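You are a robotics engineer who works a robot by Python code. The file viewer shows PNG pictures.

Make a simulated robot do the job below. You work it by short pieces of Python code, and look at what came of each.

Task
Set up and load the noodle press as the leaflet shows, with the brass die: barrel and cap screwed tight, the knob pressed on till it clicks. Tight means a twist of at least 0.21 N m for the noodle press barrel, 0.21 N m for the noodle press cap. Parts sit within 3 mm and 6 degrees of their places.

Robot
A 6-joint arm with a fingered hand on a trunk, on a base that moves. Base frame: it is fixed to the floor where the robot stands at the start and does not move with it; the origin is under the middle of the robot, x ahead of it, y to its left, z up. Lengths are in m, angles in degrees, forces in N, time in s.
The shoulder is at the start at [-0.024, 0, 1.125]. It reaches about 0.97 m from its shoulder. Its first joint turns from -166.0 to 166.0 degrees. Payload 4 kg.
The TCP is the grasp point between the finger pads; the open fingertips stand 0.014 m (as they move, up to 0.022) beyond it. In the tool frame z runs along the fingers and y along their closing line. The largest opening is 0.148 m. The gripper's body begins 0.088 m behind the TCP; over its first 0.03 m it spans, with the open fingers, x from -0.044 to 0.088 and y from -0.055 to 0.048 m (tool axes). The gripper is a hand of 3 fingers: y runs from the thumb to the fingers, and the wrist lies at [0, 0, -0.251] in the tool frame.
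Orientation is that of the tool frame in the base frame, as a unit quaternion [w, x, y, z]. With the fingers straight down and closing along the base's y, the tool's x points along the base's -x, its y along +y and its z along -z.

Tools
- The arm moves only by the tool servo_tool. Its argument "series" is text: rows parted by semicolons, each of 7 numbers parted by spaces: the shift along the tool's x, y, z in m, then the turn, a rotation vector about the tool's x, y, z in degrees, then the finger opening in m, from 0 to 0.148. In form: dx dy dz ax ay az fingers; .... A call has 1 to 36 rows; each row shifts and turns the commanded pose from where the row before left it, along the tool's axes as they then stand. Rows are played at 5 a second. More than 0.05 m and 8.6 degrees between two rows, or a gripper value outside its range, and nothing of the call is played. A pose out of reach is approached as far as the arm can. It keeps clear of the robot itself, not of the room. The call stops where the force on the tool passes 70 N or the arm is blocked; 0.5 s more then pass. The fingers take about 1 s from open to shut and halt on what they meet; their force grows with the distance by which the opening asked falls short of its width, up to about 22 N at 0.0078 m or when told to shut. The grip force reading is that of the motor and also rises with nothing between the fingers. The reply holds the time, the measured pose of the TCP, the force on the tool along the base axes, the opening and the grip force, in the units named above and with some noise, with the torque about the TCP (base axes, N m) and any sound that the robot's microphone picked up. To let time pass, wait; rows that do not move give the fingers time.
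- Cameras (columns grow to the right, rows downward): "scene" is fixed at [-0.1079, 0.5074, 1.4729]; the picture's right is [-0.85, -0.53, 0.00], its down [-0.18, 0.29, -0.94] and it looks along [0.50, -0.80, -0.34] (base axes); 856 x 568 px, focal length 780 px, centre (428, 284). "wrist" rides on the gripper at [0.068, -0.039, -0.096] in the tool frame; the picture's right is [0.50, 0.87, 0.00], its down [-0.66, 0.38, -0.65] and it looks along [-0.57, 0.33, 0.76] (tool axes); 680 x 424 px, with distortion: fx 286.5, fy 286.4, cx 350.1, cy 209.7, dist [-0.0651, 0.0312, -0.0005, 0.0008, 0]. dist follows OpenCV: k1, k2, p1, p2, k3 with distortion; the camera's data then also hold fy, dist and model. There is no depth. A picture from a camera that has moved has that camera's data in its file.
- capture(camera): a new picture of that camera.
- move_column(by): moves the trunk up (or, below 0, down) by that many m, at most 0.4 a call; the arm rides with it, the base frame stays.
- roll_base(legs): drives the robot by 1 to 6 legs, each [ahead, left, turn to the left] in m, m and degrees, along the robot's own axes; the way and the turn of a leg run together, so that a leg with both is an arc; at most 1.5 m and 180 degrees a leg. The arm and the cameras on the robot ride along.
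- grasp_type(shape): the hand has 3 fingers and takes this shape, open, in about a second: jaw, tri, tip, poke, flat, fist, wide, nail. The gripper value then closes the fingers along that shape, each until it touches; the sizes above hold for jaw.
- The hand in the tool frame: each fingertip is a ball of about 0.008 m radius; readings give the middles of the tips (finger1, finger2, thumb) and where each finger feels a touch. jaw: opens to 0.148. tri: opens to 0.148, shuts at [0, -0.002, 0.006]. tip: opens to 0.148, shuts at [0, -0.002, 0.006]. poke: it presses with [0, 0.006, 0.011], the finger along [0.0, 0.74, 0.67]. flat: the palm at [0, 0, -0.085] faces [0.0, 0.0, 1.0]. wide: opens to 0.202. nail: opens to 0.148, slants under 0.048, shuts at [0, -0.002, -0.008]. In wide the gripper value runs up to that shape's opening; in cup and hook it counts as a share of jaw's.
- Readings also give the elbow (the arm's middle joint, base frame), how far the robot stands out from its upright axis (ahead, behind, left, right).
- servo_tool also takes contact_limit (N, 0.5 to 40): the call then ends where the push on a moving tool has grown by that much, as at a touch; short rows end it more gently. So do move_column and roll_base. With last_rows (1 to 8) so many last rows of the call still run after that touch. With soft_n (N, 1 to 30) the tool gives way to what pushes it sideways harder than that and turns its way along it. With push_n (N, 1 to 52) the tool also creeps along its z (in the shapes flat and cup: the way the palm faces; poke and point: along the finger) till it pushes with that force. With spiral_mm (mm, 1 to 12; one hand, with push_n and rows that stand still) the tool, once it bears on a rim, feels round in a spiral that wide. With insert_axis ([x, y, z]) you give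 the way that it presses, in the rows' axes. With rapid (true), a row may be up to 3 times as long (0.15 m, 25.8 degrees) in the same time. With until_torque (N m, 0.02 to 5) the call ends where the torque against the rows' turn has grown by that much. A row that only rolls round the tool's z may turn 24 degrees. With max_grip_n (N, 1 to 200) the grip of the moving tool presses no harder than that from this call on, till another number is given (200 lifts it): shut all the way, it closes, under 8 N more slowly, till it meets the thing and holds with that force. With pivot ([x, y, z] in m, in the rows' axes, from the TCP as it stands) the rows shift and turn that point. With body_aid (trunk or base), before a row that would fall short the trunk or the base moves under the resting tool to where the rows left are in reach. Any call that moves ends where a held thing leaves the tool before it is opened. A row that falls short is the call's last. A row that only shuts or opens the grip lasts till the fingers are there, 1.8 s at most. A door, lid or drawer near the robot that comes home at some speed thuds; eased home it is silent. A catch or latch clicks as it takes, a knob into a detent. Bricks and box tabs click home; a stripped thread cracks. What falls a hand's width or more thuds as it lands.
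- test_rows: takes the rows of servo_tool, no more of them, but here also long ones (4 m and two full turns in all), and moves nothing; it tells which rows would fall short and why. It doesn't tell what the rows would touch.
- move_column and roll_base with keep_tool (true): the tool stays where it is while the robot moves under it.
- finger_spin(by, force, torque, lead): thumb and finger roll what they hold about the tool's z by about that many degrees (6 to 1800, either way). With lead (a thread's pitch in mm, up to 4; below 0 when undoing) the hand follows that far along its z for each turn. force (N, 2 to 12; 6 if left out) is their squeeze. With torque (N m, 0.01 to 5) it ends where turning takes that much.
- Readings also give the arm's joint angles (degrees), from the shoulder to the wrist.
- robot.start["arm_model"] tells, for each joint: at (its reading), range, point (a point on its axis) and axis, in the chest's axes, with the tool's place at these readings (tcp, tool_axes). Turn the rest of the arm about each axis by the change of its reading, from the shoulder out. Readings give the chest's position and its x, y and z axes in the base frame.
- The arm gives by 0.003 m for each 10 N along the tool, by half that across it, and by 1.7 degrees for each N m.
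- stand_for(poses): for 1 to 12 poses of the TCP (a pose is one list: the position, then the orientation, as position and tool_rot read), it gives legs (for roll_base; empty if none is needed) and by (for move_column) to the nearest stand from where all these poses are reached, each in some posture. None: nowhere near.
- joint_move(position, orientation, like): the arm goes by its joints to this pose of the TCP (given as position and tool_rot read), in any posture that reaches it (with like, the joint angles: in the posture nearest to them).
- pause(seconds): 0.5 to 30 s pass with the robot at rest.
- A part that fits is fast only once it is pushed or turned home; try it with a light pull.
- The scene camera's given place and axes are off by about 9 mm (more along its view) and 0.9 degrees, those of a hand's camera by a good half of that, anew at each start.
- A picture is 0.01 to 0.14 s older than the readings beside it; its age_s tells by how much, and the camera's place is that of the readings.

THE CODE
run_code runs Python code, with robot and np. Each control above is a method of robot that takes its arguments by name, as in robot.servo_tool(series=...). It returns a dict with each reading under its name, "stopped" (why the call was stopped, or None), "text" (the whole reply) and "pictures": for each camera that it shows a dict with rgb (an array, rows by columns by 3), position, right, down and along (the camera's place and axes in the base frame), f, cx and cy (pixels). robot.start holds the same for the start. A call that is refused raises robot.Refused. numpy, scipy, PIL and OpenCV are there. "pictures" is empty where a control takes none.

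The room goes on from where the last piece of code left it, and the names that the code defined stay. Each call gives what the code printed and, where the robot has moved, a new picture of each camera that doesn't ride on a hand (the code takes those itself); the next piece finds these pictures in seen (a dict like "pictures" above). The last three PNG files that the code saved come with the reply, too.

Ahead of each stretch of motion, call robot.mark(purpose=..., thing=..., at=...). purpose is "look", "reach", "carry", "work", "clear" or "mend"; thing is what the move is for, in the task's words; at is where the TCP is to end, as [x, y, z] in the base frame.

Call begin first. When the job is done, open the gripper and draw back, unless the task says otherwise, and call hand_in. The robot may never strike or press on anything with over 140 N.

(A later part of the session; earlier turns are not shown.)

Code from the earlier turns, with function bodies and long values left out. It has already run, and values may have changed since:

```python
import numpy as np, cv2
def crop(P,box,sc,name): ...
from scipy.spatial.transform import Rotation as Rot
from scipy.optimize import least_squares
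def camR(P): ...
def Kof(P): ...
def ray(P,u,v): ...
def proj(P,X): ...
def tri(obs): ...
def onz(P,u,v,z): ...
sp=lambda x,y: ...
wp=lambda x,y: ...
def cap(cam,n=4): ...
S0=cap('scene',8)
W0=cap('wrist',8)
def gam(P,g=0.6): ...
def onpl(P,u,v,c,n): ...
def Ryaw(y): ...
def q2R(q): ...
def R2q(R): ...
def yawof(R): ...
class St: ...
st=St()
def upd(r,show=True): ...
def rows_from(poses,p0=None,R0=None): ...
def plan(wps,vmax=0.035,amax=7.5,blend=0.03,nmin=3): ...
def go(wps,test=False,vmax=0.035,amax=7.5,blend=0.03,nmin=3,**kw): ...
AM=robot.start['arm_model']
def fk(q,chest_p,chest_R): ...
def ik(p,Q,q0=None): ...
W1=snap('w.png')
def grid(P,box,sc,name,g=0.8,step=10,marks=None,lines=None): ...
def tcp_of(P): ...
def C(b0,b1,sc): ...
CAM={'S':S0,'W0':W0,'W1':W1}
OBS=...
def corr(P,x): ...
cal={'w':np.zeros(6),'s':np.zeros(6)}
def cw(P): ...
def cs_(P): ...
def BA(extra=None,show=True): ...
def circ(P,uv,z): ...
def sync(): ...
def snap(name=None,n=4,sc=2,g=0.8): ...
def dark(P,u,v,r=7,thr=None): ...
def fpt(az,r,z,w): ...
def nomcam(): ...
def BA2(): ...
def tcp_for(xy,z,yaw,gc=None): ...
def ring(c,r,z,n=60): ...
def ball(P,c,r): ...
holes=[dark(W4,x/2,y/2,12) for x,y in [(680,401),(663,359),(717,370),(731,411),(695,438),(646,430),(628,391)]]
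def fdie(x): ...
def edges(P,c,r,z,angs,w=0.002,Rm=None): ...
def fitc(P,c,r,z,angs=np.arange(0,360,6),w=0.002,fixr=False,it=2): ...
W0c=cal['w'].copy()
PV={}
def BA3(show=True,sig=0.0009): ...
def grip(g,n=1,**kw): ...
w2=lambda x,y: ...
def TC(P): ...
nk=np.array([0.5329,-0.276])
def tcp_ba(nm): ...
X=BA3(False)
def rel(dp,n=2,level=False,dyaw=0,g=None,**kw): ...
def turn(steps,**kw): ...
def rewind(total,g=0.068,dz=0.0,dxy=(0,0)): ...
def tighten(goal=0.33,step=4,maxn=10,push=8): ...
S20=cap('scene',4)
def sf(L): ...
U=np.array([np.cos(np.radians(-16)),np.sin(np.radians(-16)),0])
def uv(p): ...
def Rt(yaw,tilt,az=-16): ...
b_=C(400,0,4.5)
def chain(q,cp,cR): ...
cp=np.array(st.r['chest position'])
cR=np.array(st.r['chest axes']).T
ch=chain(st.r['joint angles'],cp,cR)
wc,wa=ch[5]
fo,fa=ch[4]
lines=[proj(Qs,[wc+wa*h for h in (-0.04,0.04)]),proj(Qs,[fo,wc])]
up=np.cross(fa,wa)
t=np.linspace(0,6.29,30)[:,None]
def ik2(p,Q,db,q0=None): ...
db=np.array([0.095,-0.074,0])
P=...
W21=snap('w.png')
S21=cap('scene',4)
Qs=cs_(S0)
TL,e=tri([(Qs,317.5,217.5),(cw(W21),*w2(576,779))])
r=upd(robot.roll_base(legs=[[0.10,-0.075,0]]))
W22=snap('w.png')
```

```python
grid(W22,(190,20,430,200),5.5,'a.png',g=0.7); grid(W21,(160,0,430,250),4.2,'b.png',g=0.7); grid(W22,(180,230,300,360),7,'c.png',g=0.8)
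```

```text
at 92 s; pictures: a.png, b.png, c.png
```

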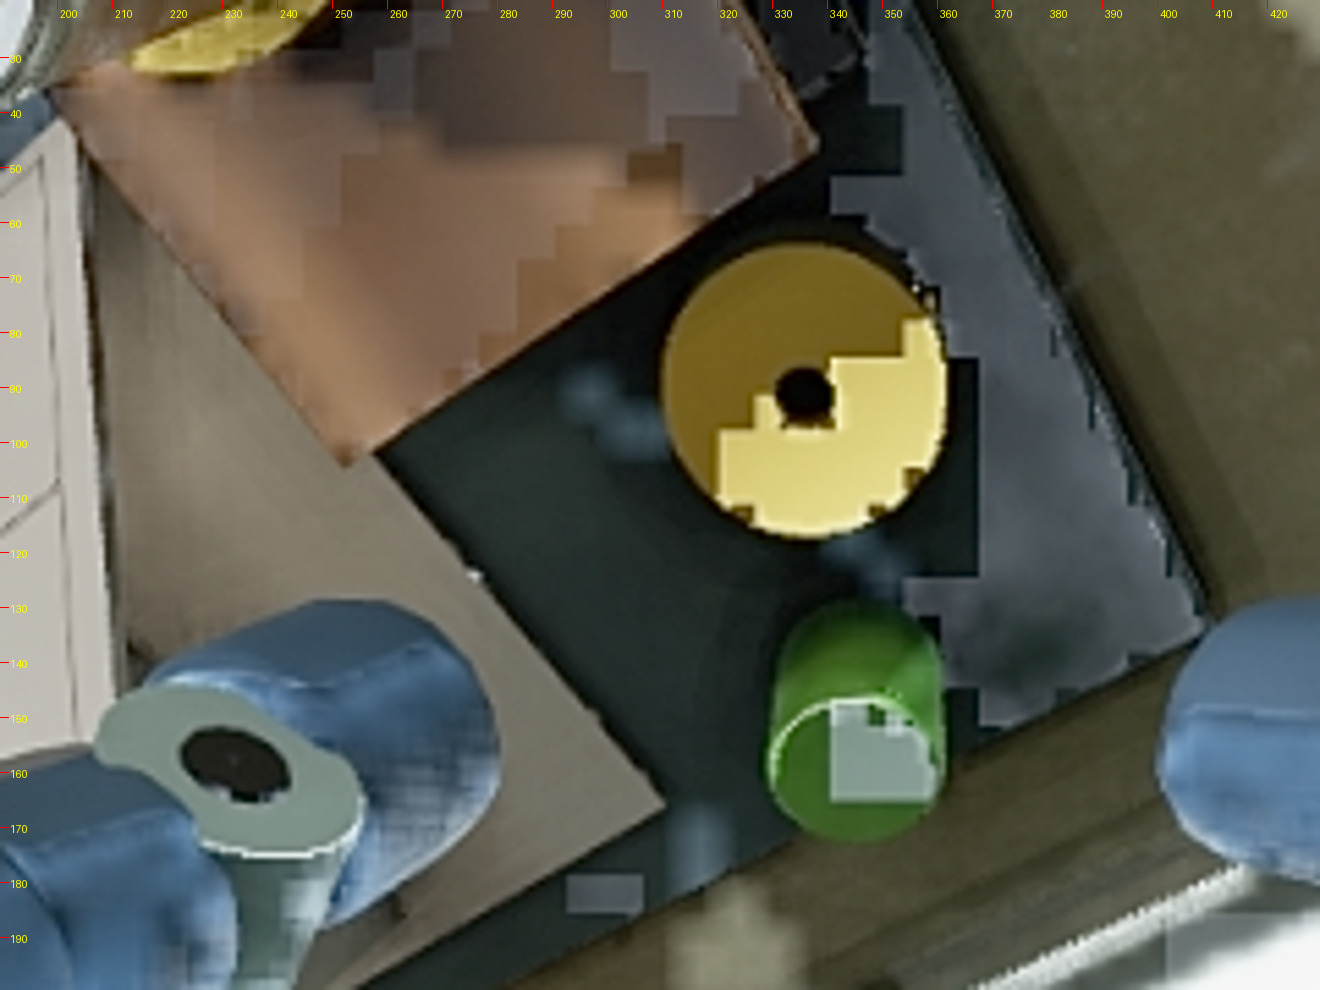

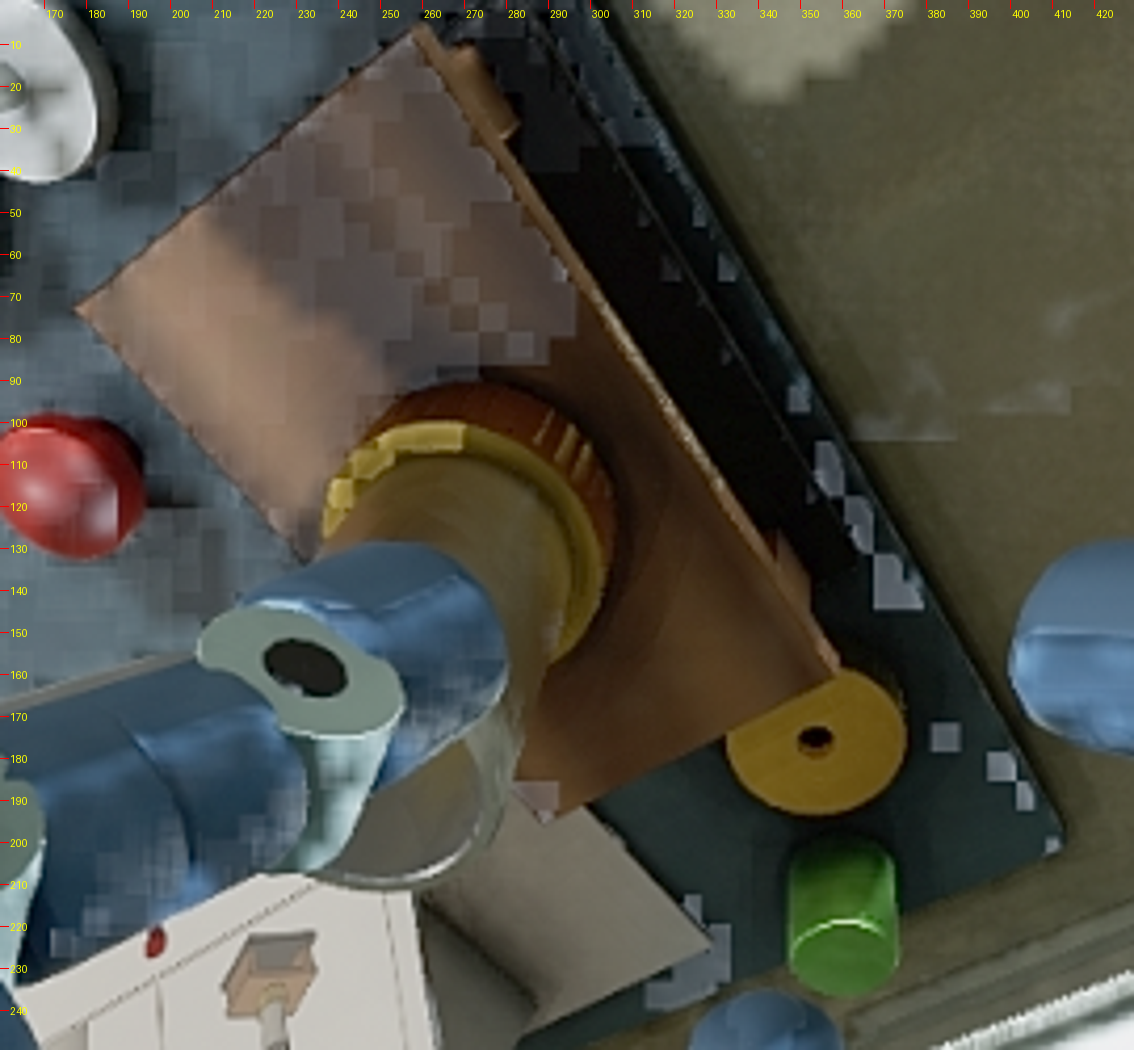

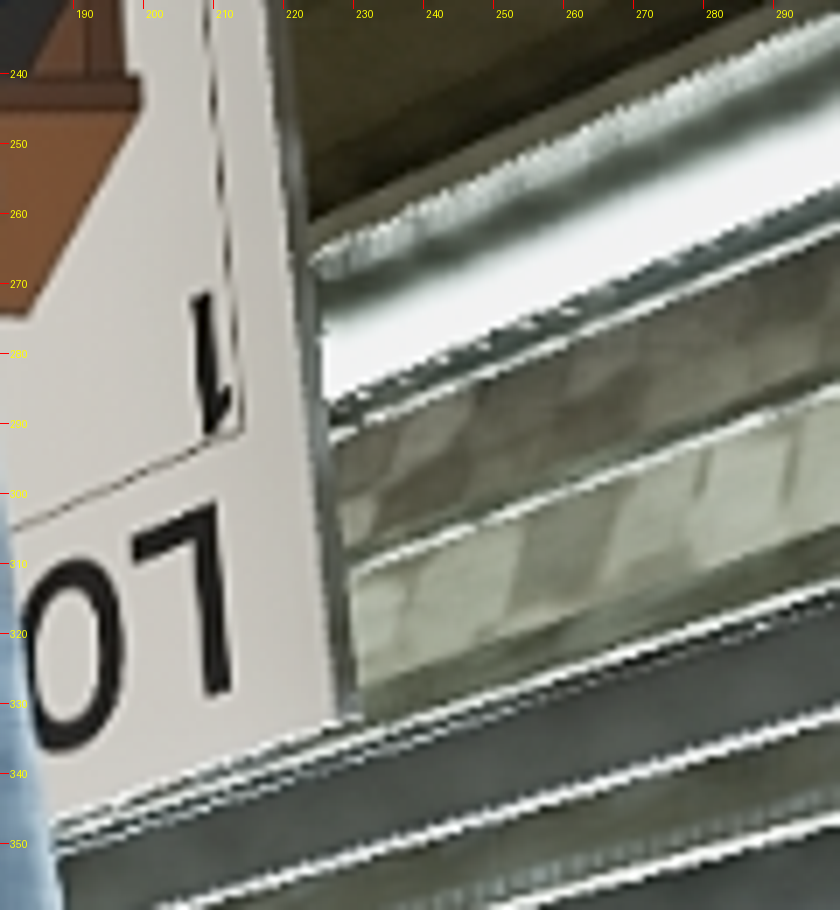

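```python
a_=C(190,20,5.5); b_=C(160,0,4.2); c_=C(180,230,7)
CAM['W21']=W21; CAM['W22']=W22
OBS['W21']=dict(c4=b_(75,310),c1=b_(414,30),c2=b_(838,673),c3=b_(544,824),cap=b_(817,742),dough=b_(844,958),sc=b_(712,945),ak=b_(156,943),TL=w2(576,779),stem=w2(197,69),gA=w2(77,170),gB=w2(137,106),gD=w2(194,265))
OBS['W22']=dict(c2=a_(818,149),c3=a_(344,467),cap=a_(805,397),dough=a_(857,771),sc=a_(666,803),fc=a_(43,152),gp=a_(60,483),TL=c_(337,721),ak=w2(284,297))
OBS['W5']['sc']=w2(203,200); OBS['W7']['sc']=w2(102,255); OBS['S']['TL']=(317.5,217.5)
import inspect
src_sig={'W22':0.006}
def BA3(show=True,sig=0.0009):
    names=sorted({k for o in OBS.values() for k in o if sum(k in o2 for o2 in OBS.values())>1})
    X0=np.array([tri([(CAM[c],*OBS[c][k]) for c in OBS if k in OBS[c]])[0] for k in names])
    wn=[c for c in OBS if c!='S']; nw=12+6*len(wn)
    def f(x,det=False):
        X=x[nw:].reshape(-1,3); res=[(x[:3]-W0c[:3])/[0.0004,0.001,0.0015],x[3:6]/np.radians(0.4),x[6:9]/0.006,x[9:12]/np.radians(0.9)]; D={}
        for c,o in OBS.items():
            if c=='S': P=corr(CAM[c],x[6:12])
            else:
                e=x[12+6*wn.index(c):][:6]; P=corr(corr(CAM[c],x[:6]),e); k_=src_sig.get(c,sig); res+= [e[:3]/k_,e[3:]/np.radians(0.1 if k_==sig else 0.3)]; PV[c]=P
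            ks=[k for k in o if k in names]; e=proj(P,X[[names.index(k) for k in ks]])-np.array([o[k] for k in ks]); res.append(e.ravel()/0.4); D[c]=dict(zip(ks,e.round(1).tolist()))
        Tn=corr(nomcam(),x[:6]); res.append((onz(Tn,*holes[0],0.0025)[:2]-[0.0002,0.0001])/0.0006)
        res.append((proj(Tn,[fpt(150,0.0385,0.0051,0),fpt(150,0.0818,0.006,0)])[:,0]-np.array([341.7,342.5]))/0.7)
        return D if det else np.concatenate(res)
    s=least_squares(f,np.r_[cal['w'],cal['s'],np.zeros(nw-12),X0.ravel()],loss='soft_l1',f_scale=2,x_scale=1e-3)
    cal['w']=s.x[:6];cal['s']=s.x[6:12]; sd=np.sqrt(np.diag(np.linalg.inv(s.jac.T@s.jac)))
    X=dict(zip(names,s.x[nw:].reshape(-1,3))); D=f(s.x,True)
    print('wrist',s.x[:3]*1000,np.degrees(s.x[3:6]),'sd',sd[:3]*1000,np.degrees(sd[3:6]))
    for c in wn: print(c,((PV[c]['position']-cw(CAM[c])['position'])*1000).round(1),{k:v for k,v in D[c].items() if max(map(abs,v))>0.9})
    print('S',{k:v for k,v in D['S'].items() if max(map(abs,v))>0.9})
    if show: print({k:X[k].round(4).tolist() for k in names})
    return X
X=BA3()
p,R=tcp_ba('W22'); print(p,yawof(R),np.degrees(R[:2,2]),'reading',W22['tp'],yawof(W22['tR']))
print(uv(X['TL']),uv(X['dough']),uv(X['cap']),uv(X['c2']),uv(X['c3']))
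```

```text
wrist [ 4.3222 -0.4634 -0.8803] [-0.2968 -0.1113  0.2504] sd [0.2912 0.4666 1.0716] [0.0978 0.0855 0.1104]
W1 [ 0.4 -0.2  0.5] {}
W0 [0.2 0.2 1.4] {'ak': [-1.4, 0.4], 'mc': [-0.1, 1.0]}
W2 [ 0.4  0.  -1.1] {}
W3 [-0.2  0.6 -0. ] {}
W5 [ 0.2 -1.  -0.3] {}
W8 [-0.8  0.1  0.9] {'gp': [-0.0, 1.0], 'c2': [-0.6, -1.0]}
W7 [-0.9  0.2 -0.4] {}
W11 [ 0.3 -0.6 -1.2] {'cap': [1.0, -0.2]}
W12 [-0.1  0.2 -0.1] {}
W21 [0.4 0.5 0.4] {'c1': [-1.0, -0.1]}
W22 [-0.8 -1.3 -0.8] {}
S {'c3': [1.2, 0.3]}
{'TL': [0.667, -0.3923, 1.1626], 'ak': [0.5348, -0.4718, 0.9748], 'black': [0.3706, -0.3546, 0.9125], 'c1': [0.4647, -0.2056, 0.9696], 'c2': [0.6276, -0.2518, 0.9689], 'c3': [0.5997, -0.3483, 0.9698], 'c4': [0.437, -0.301, 0.9697], 'cap': [0.6622, -0.2959, 0.9189], 'die': [0.4404, -0.5005, 0.9132], 'die2': [0.5319, -0.2764, 0.9947], 'dough': [0.7199, -0.3424, 0.945], 'fc': [0.5227, -0.366, 0.9097], 'gA': [0.3004, -0.4742, 0.8979], 'gB': [0.3197, -0.4075, 0.898], 'gD': [0.3673, -0.4937, 0.8983], 'gp': [0.565, -0.3769, 0.985], 'gq': [0.4733, -0.5599, 0.9105], 'lc': [0.5217, -0.356, 0.9038], 'mc': [0.3717, -0.1585, 0.8965], 'mf': [0.7738, -0.2745, 0.8955], 'neck': [0.5322, -0.2765, 0.9848], 'pist': [0.3888, -0.2967, 0.9117], 'sc': [0.7077, -0.4033, 0.9011], 'steel': [0.4127, -0.2102, 0.9118], 'stem': [0.3891, -0.2965, 1.0023]}
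[ 0.6519 -0.2661  1.1527] -76.72051385634438 [-0.1816 -0.4219] reading [ 0.6524 -0.2646  1.1532] -76.87404893753634
[ 0.7493 -0.1933  1.1626] [ 0.7864 -0.1307  0.945 ] [ 0.7181 -0.1019  0.9189] [ 0.6727 -0.069   0.9689] [ 0.6725 -0.1696  0.9698]
at 92 s; pictures: none, as the robot has not moved
```

```python
off=W22['tp']-p; print(off)
DG=X['dough'][:2]+off[:2]*0.7
wps=[((0.695,-0.305,1.07),-76,0.060),((*DG,1.0),-76,0.060),((*DG,0.968),-76,0.060)]
go(wps,test=True,vmax=0.028,blend=0.02)
r=go(wps,vmax=0.028,blend=0.02)
W23=snap('w.png'); S23=cap('scene',4)
crop(gam(S23),(220,140,400,420),4,'s.png')
```

```text
[0.0006 0.0016 0.0005]
10 every row is in reach
fingertips at the last pose, as now bent (base frame): [[0.731, -0.305, 0.963], [0.747, -0.37, 0.963], [0.684, -0.351, 0.963]]
time: 93.9 | position: [0.7192, -0.3409, 0.971] | contact_force: [-0.3, 0.1, 0.1] | torque: [0.02, -0.04, 0.02] | width: 0.0603 | gripper_force: 0.1 | fingertips: [[0.0329, 0.019, 0.0064], [-0.0331, 0.0196, 0.0056], [0.0002, -0.0371, 0.006]] | joint angles: [23.3, 58.6, 0.0, 34.8, 2.9, 79.6, -37.6] | joints allow a turn about the tool's z of: [210.0, -130.0] | robot x, y, heading: [0.0944, -0.0712, 0.3] | chest position: [0.0396, -0.0704, 1.1283] | stops so far: 1
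   yaw -75.94 tilt [ 0.1102 -0.2314] stopped: None
tcp [ 0.7192 -0.3414  0.9695] yaw -75.94 [-0.0247 -0.1825]
at 94 s; pictures: scene, w.png, s.png
```

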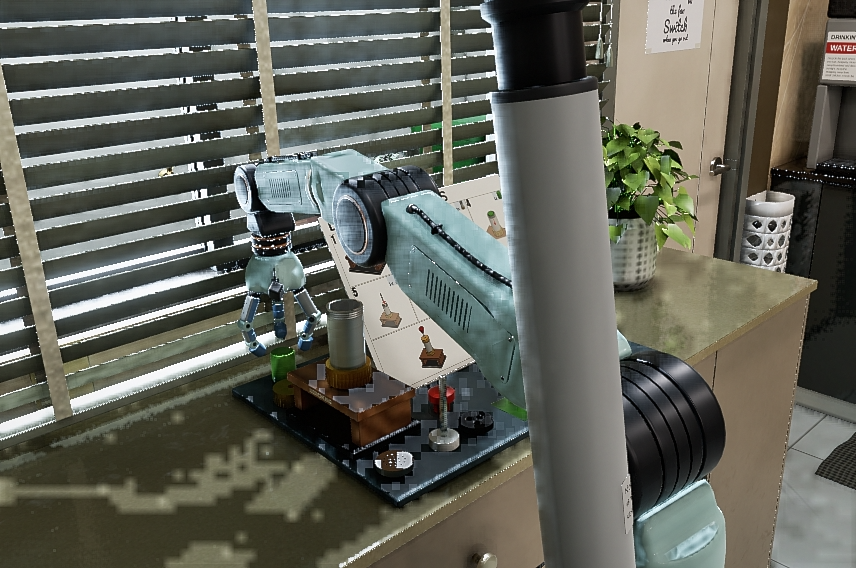

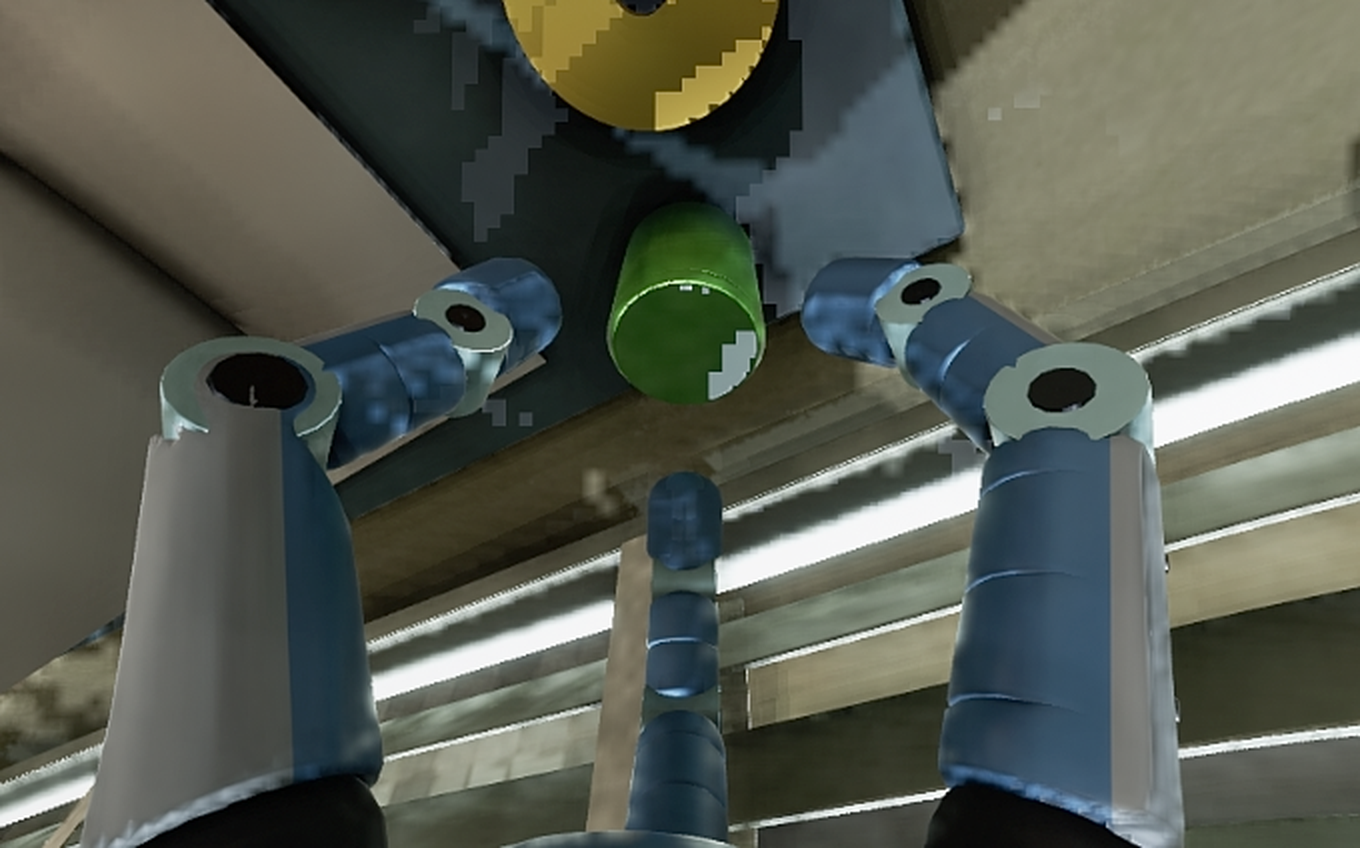

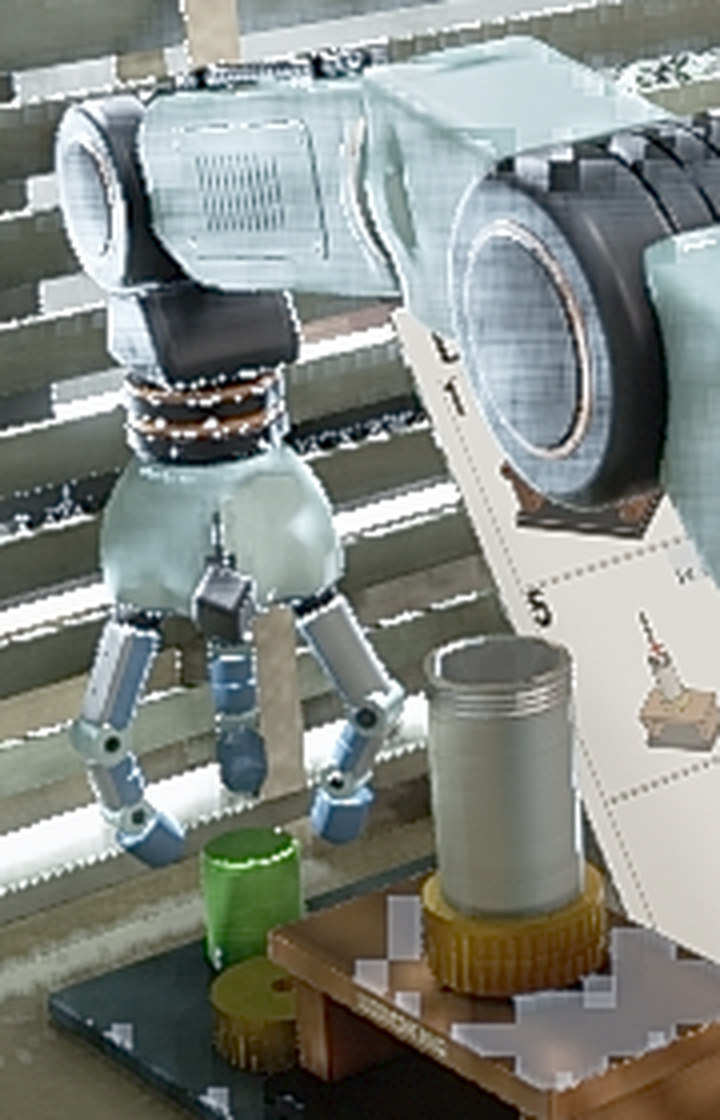

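```python
T23=TC(W23)
for z in (0.0235,0.025,0.0265):
    c,r_,uv_,e=fitc(T23,[0,0],0.019,z,np.arange(40,260,5),w=0.002); print(z,c,r_,len(uv_),round(e,2))
grid(W23,(280,85,410,220),8,'a.png',marks=uv_,lines=[proj(T23,ring(c,r_,0.0265)),proj(T23,ring(c,r_,0.0735))])
```

```text
0.0235 [ 0.0006 -0.0004] 0.018266716938390243 36 0.17
0.025 [-0.0003  0.0001] 0.018477981951781075 35 0.17
0.0265 [-0.0011  0.0005] 0.018717932643904867 35 0.18
at 94 s; pictures: a.png
```

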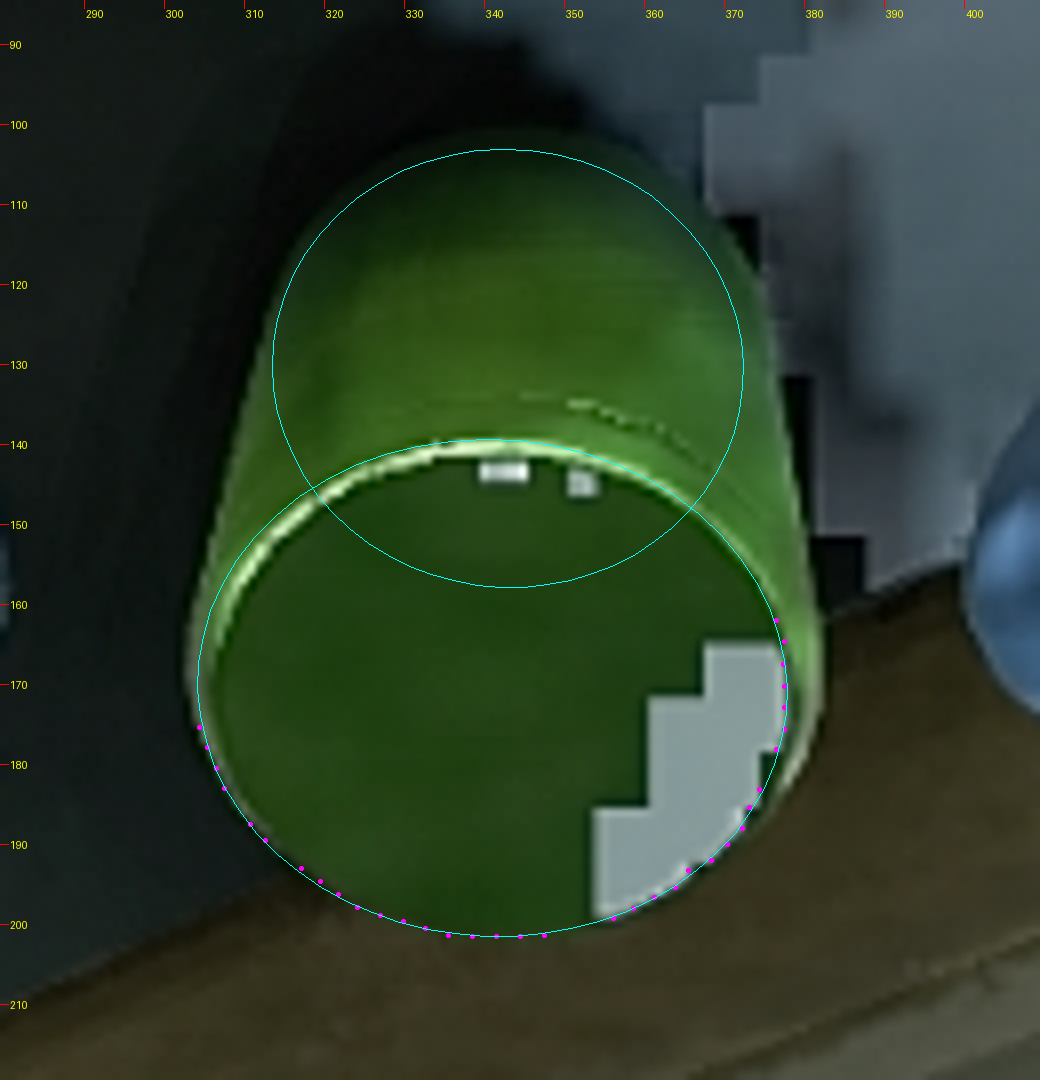

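```python
d=st.R@np.array([0.0,0.0004,0.028])
r=go([(st.p+d,-76,0.056)],vmax=0.012)
r=grip(0.025,2,max_grip_n=6)
W24=snap('a.png')
```

```text
time: 95.3 | position: [0.7197, -0.3421, 0.9413] | contact_force: [-0.2, -0.2, 0.7] | torque: [0.0, 0.0, 0.01] | width: 0.0568 | gripper_force: 0.0 | fingertips: [[0.0306, 0.0175, 0.0058], [-0.0319, 0.0177, 0.0063], [-0.0002, -0.0359, 0.0062]] | joint angles: [23.2, 59.8, 0.0, 37.2, 2.9, 75.9, -37.7] | joints allow a turn about the tool's z of: [210.0, -130.0] | robot x, y, heading: [0.0944, -0.0712, 0.3] | chest position: [0.0396, -0.0704, 1.1283] | stops so far: 1
   yaw -75.94 tilt [ 0.1102 -0.2314] stopped: None
time: 96.5 | position: [0.7198, -0.3421, 0.941] | contact_force: [0.2, -0.3, 0.0] | mean force: [-0.04, -0.03, 0.17] | torque: [-0.02, 0.02, 0.02] | width: 0.034 | gripper_force: 6.3 | fingertips: [[0.0232, 0.0142, 0.0059], [-0.0219, 0.012, 0.0064], [0.0003, -0.0233, 0.0065]] | touch: [[0.0183, 0.011, 0.0057], [-0.0177, 0.0099, 0.0062], [-0.0002, -0.0195, 0.0059]] | joint angles: [23.2, 59.8, 0.0, 37.2, 2.9, 75.8, -37.7] | joints allow a turn about the tool's z of: [210.0, -130.0] | robot x, y, heading: [0.0944, -0.0712, 0.3] | chest position: [0.0396, -0.0704, 1.1283] | stops so far: 1
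   yaw -75.94 tilt [ 0.1102 -0.2314] stopped: None
tcp [ 0.7193 -0.3427  0.9394] yaw -75.88 [ 0.0384 -0.1062]
at 97 s; pictures: scene, a.png
```

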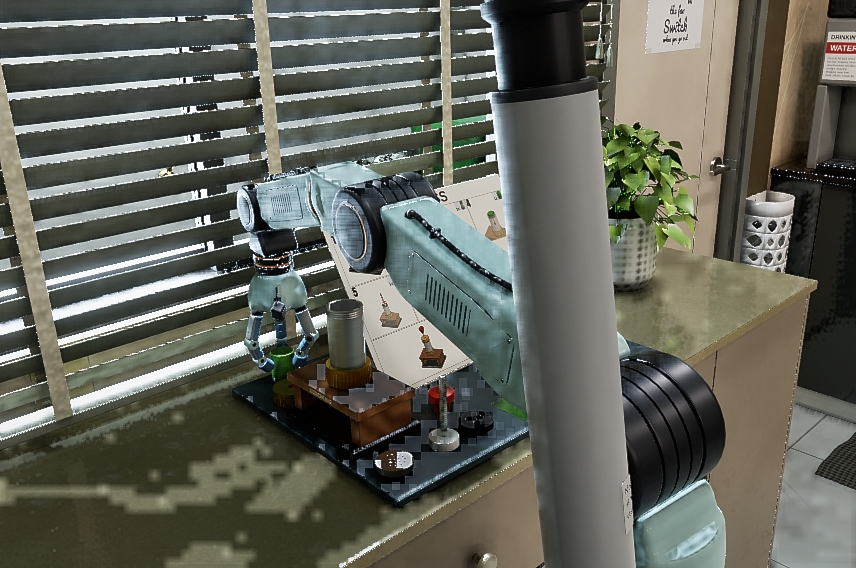

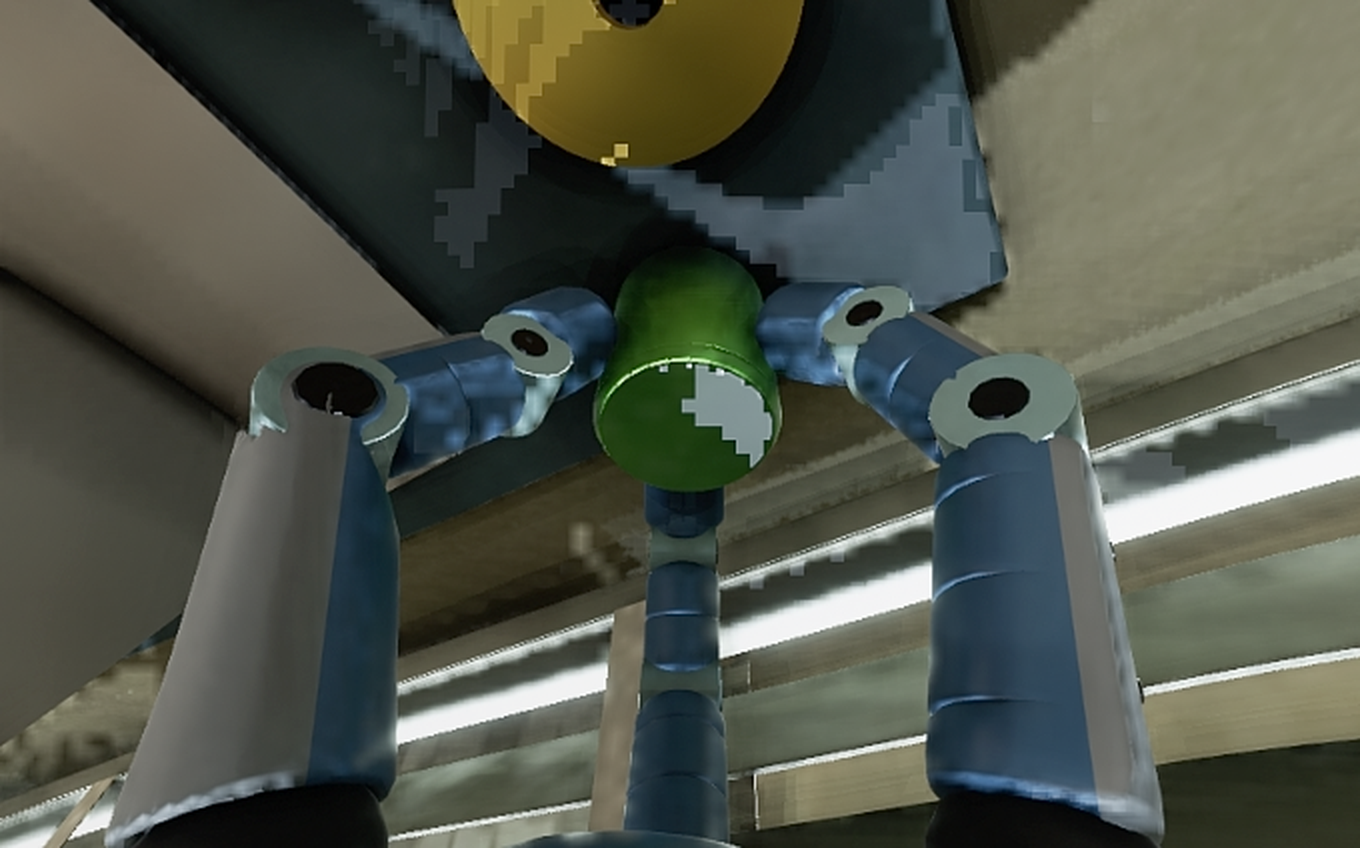

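```python
robot.mark(purpose='carry',thing='dough',at=[0.5325,-0.276,1.10])
NB=np.array([0.5324,-0.2758])
wps=[((st.p[0],st.p[1],0.995),-76,0.025),((0.69,-0.30,1.075),-80,0.025),((0.63,-0.283,1.155),-88,0.025),((*NB,1.155),-100,0.025)]
r=go(wps,vmax=0.028,blend=0.02)
W25=snap('w.png'); S25=cap('scene',4)
crop(gam(S25),(270,200,420,400),5,'s.png')
```

```text
time: 99.9 | position: [0.5311, -0.2748, 1.1567] | contact_force: [0.0, -0.5, -0.7] | torque: [0.03, 0.02, 0.0] | width: 0.0341 | gripper_force: 6.7 | fingertips: [[0.0232, 0.0142, 0.0059], [-0.0216, 0.0128, 0.0059], [0.0003, -0.0233, 0.0065]] | touch: [[0.0184, 0.0112, 0.006], [-0.0161, 0.0097, 0.006], [-0.0008, -0.0193, 0.0053]] | joint angles: [26.2, 12.8, 0.0, 86.2, 3.7, 74.1, -16.7] | joints allow a turn about the tool's z of: [190.0, -150.0] | robot x, y, heading: [0.0945, -0.0712, 0.3] | chest position: [0.0396, -0.0705, 1.1283] | stops so far: 1
   yaw -100.39 tilt [0.1761 0.1468] stopped: None
tcp [ 0.5315 -0.2764  1.1563] yaw -100.28 [0.2344 0.1763]
at 100 s; pictures: scene, w.png, s.png
```

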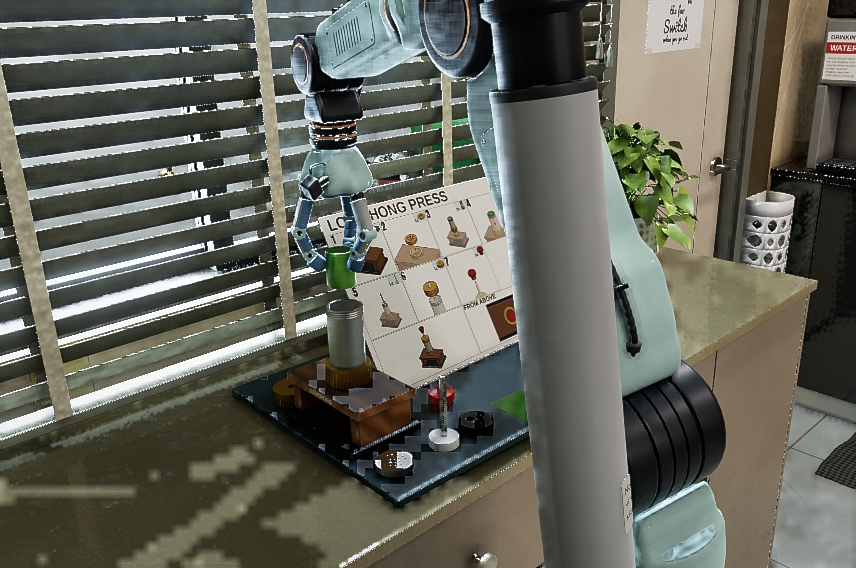

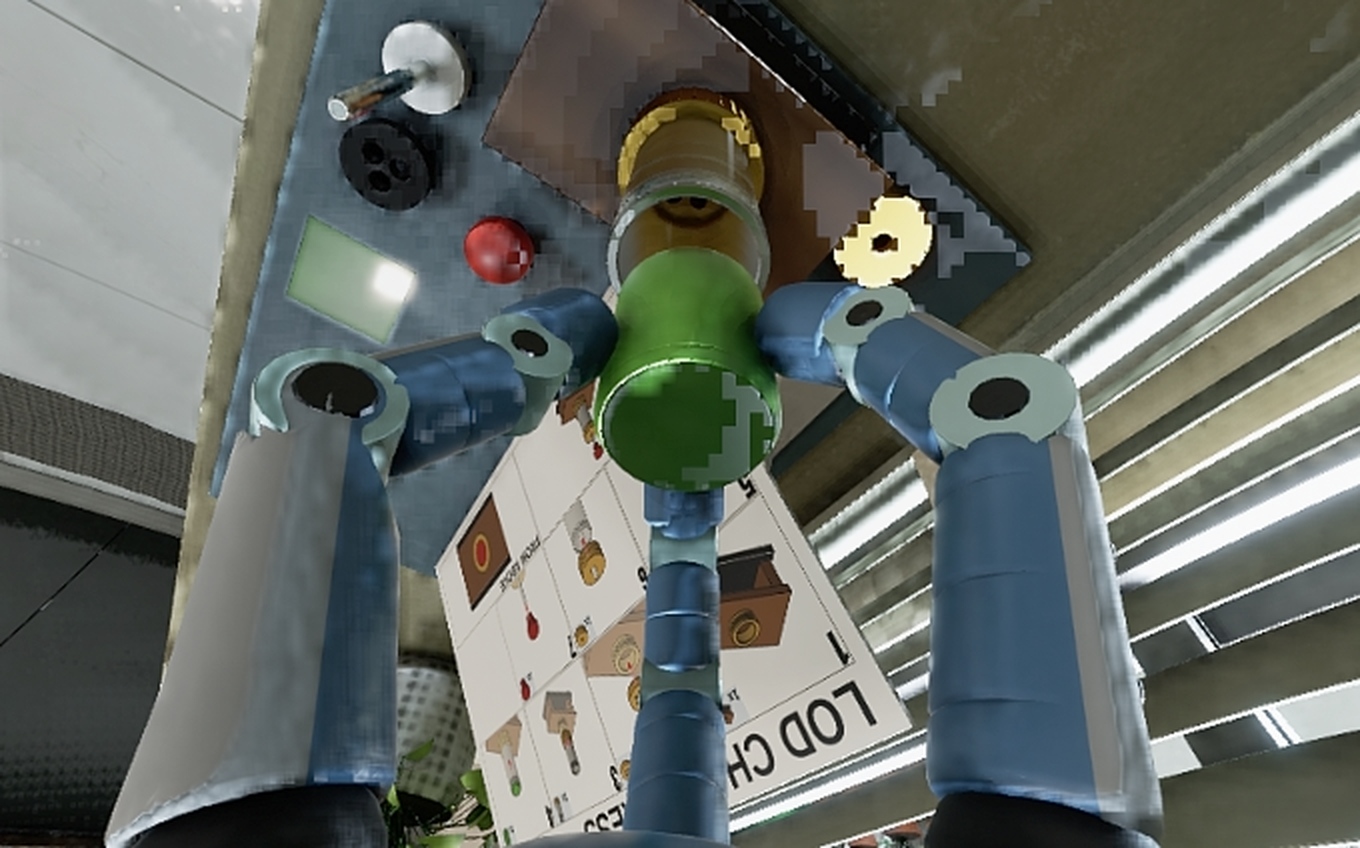

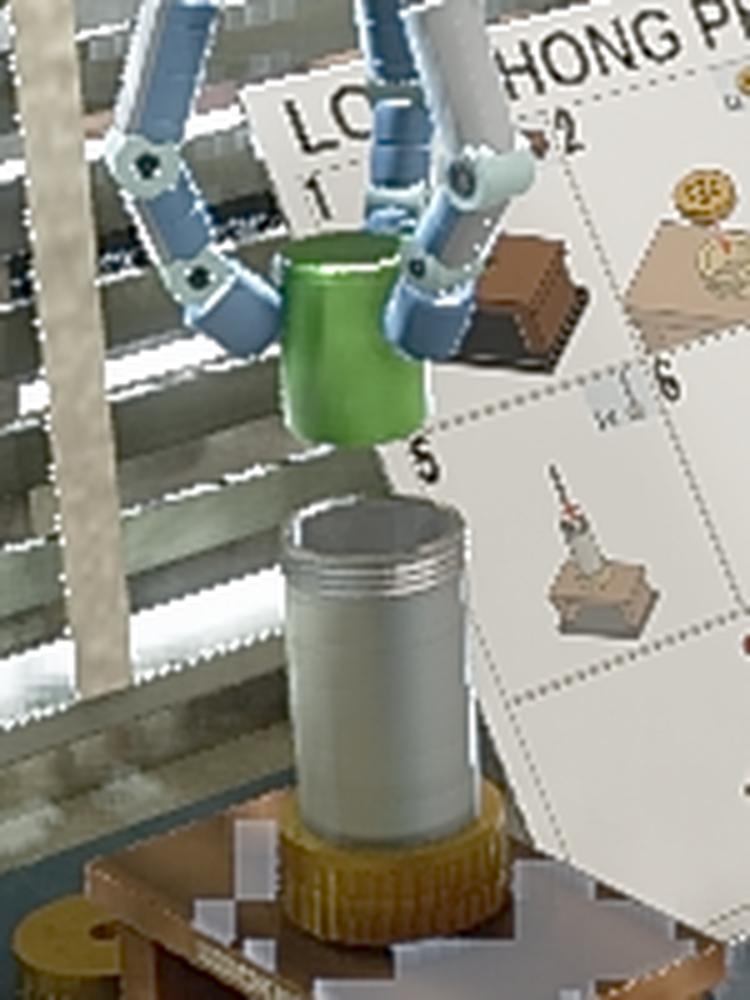

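```python
T25=TC(W25); Q=cw(W25)
for z in (1.082,1.084,1.086):
    c,r_,uv_,e=fitc(Q,NB,0.022,z,np.arange(110-95,110+95,4),w=0.002); print('mouth',z,c,r_,len(uv_),round(e,2))
c,r_,uv_,e=fitc(Q,NB,0.022,1.084,np.arange(110-95,110+95,4),w=0.002)
cd,rd,uvd,e=fitc(T25,[0,0],0.020,0.043,np.arange(-30-75,-30+75,4),w=0.002); print('dough bottom',cd,rd,len(uvd),e)
ct,rt,uvt,e=fitc(T25,[0,0],0.019,-0.004,np.arange(70,230,4),w=0.002); print('dough top',ct,rt,len(uvt),e)
db_=W25['tp']+W25['tR']@np.r_[cd,0.043]; print('dough bottom world',db_,'delta',(c-db_[:2])*1000)
grid(W25,(280,70,410,260),6,'a.png',marks=np.r_[uv_,uvd,uvt])
Qs=cs_(S25); grid(S25,(310,240,380,330),12,'b.png',lines=[proj(Qs,ring(c,0.0252,1.084)),proj(Qs,ring(c,0.020,db_[2]))])
```

```text
mouth 1.082 [ 0.5325 -0.2784] 0.022790541855564325 38 0.12
mouth 1.084 [ 0.5322 -0.2775] 0.02253549423181077 38 0.14
mouth 1.086 [ 0.5319 -0.2765] 0.022211872980639938 41 0.09
dough bottom [-0.0009  0.0021] 0.020343522865301496 34 0.09029108061674
dough top [-0.0011  0.0022] 0.019324750973246922 26 0.2605206390981114
dough bottom world [ 0.5336 -0.2775  1.1133] delta [-1.4119  0.051 ]
at 100 s; pictures: a.png, b.png
```

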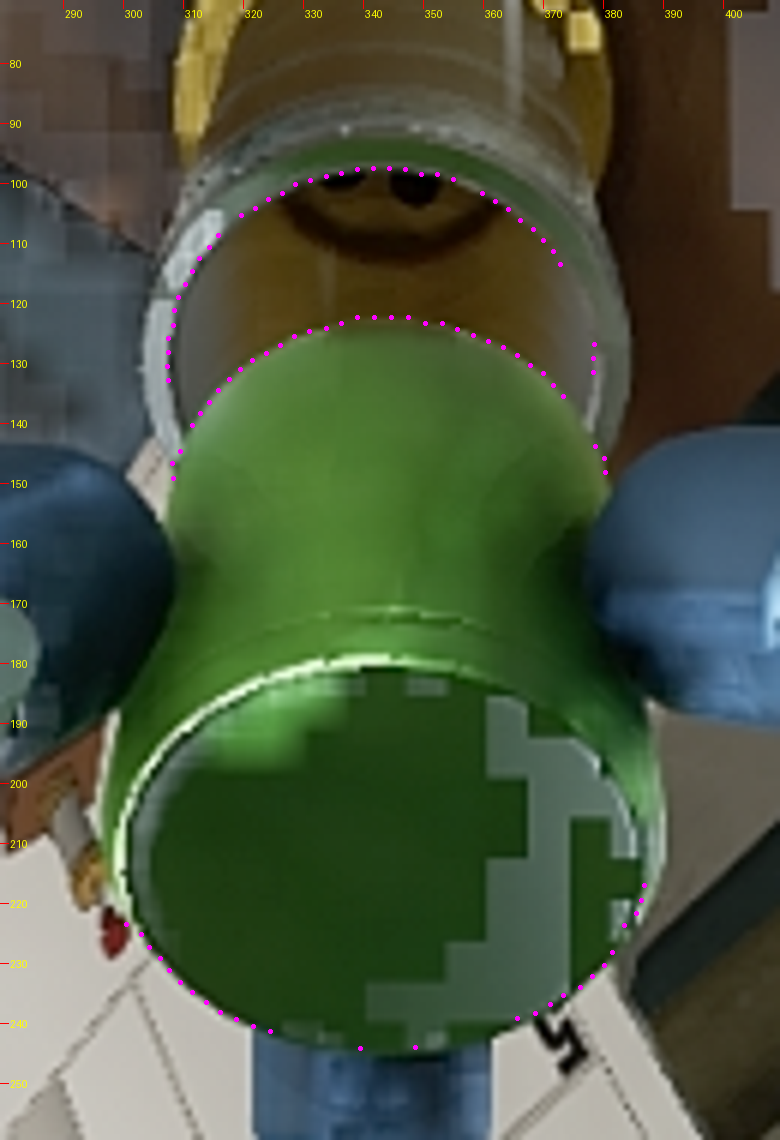

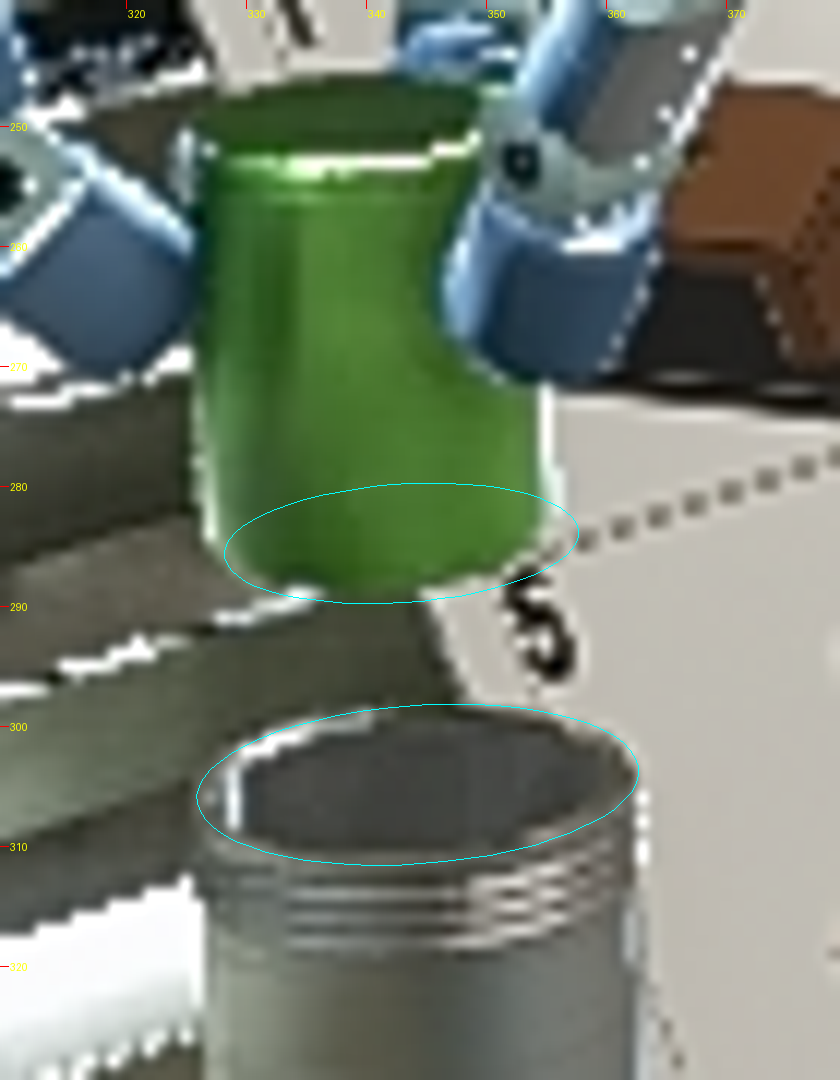

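```python
p=st.p+[-0.0015,-0.0004,0]
r=go([((p[0],p[1],1.136),-100.3,0.025)],vmax=0.012)
P=[(st.p+[0,0,-0.005*i],st.R,0.025) for i in range(1,8)]
P=[(st.p+[0,0,-(st.p[2]-1.1025)*i/7],st.R,0.025) for i in range(1,8)]
r=upd(robot.servo_tool(series=rows_from(P),contact_limit=2.5))
W26=snap('w.png'); S26=cap('scene',4)
crop(gam(S26),(270,200,420,400),5,'s.png')
```

```text
time: 101.0 | position: [0.5325, -0.2748, 1.1364] | contact_force: [-0.8, -0.7, -0.7] | torque: [0.02, -0.02, 0.0] | width: 0.0341 | gripper_force: 5.8 | fingertips: [[0.0227, 0.0129, 0.0056], [-0.0207, 0.0136, 0.006], [0.0003, -0.0233, 0.0065]] | touch: [[0.018, 0.0113, 0.0058], [-0.0174, 0.0092, 0.006], [0.0, -0.0191, 0.006]] | joint angles: [26.0, 13.7, 0.0, 88.3, 3.7, 71.2, -16.7] | joints allow a turn about the tool's z of: [180.0, -150.0] | robot x, y, heading: [0.0944, -0.0712, 0.3] | chest position: [0.0397, -0.0705, 1.1283] | stops so far: 1
   yaw -100.39 tilt [0.0881 0.0734] stopped: None
time: 102.9 | position: [0.5314, -0.2751, 1.1033] | contact_force: [0.4, 0.2, -0.4] | torque: [0.01, -0.01, -0.01] | width: 0.0335 | gripper_force: 5.9 | fingertips: [[0.0227, 0.0139, 0.0055], [-0.0226, 0.0121, 0.0053], [0.0002, -0.0252, 0.0062]] | touch: [[0.0185, 0.011, 0.0049], [-0.0166, 0.01, 0.006], [-0.0005, -0.0182, 0.0065]] | joint angles: [25.9, 15.0, 0.0, 92.1, 3.8, 66.0, -16.9] | joints allow a turn about the tool's z of: [190.0, -150.0] | robot x, y, heading: [0.0944, -0.0712, 0.3] | chest position: [0.0396, -0.0704, 1.1283] | stops so far: 1
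   yaw -100.39 tilt [0.0881 0.0734] stopped: None
tcp [ 0.5322 -0.2766  1.1016] yaw -100.29 [0.0728 0.1728]
at 103 s; pictures: scene, w.png, s.png
```

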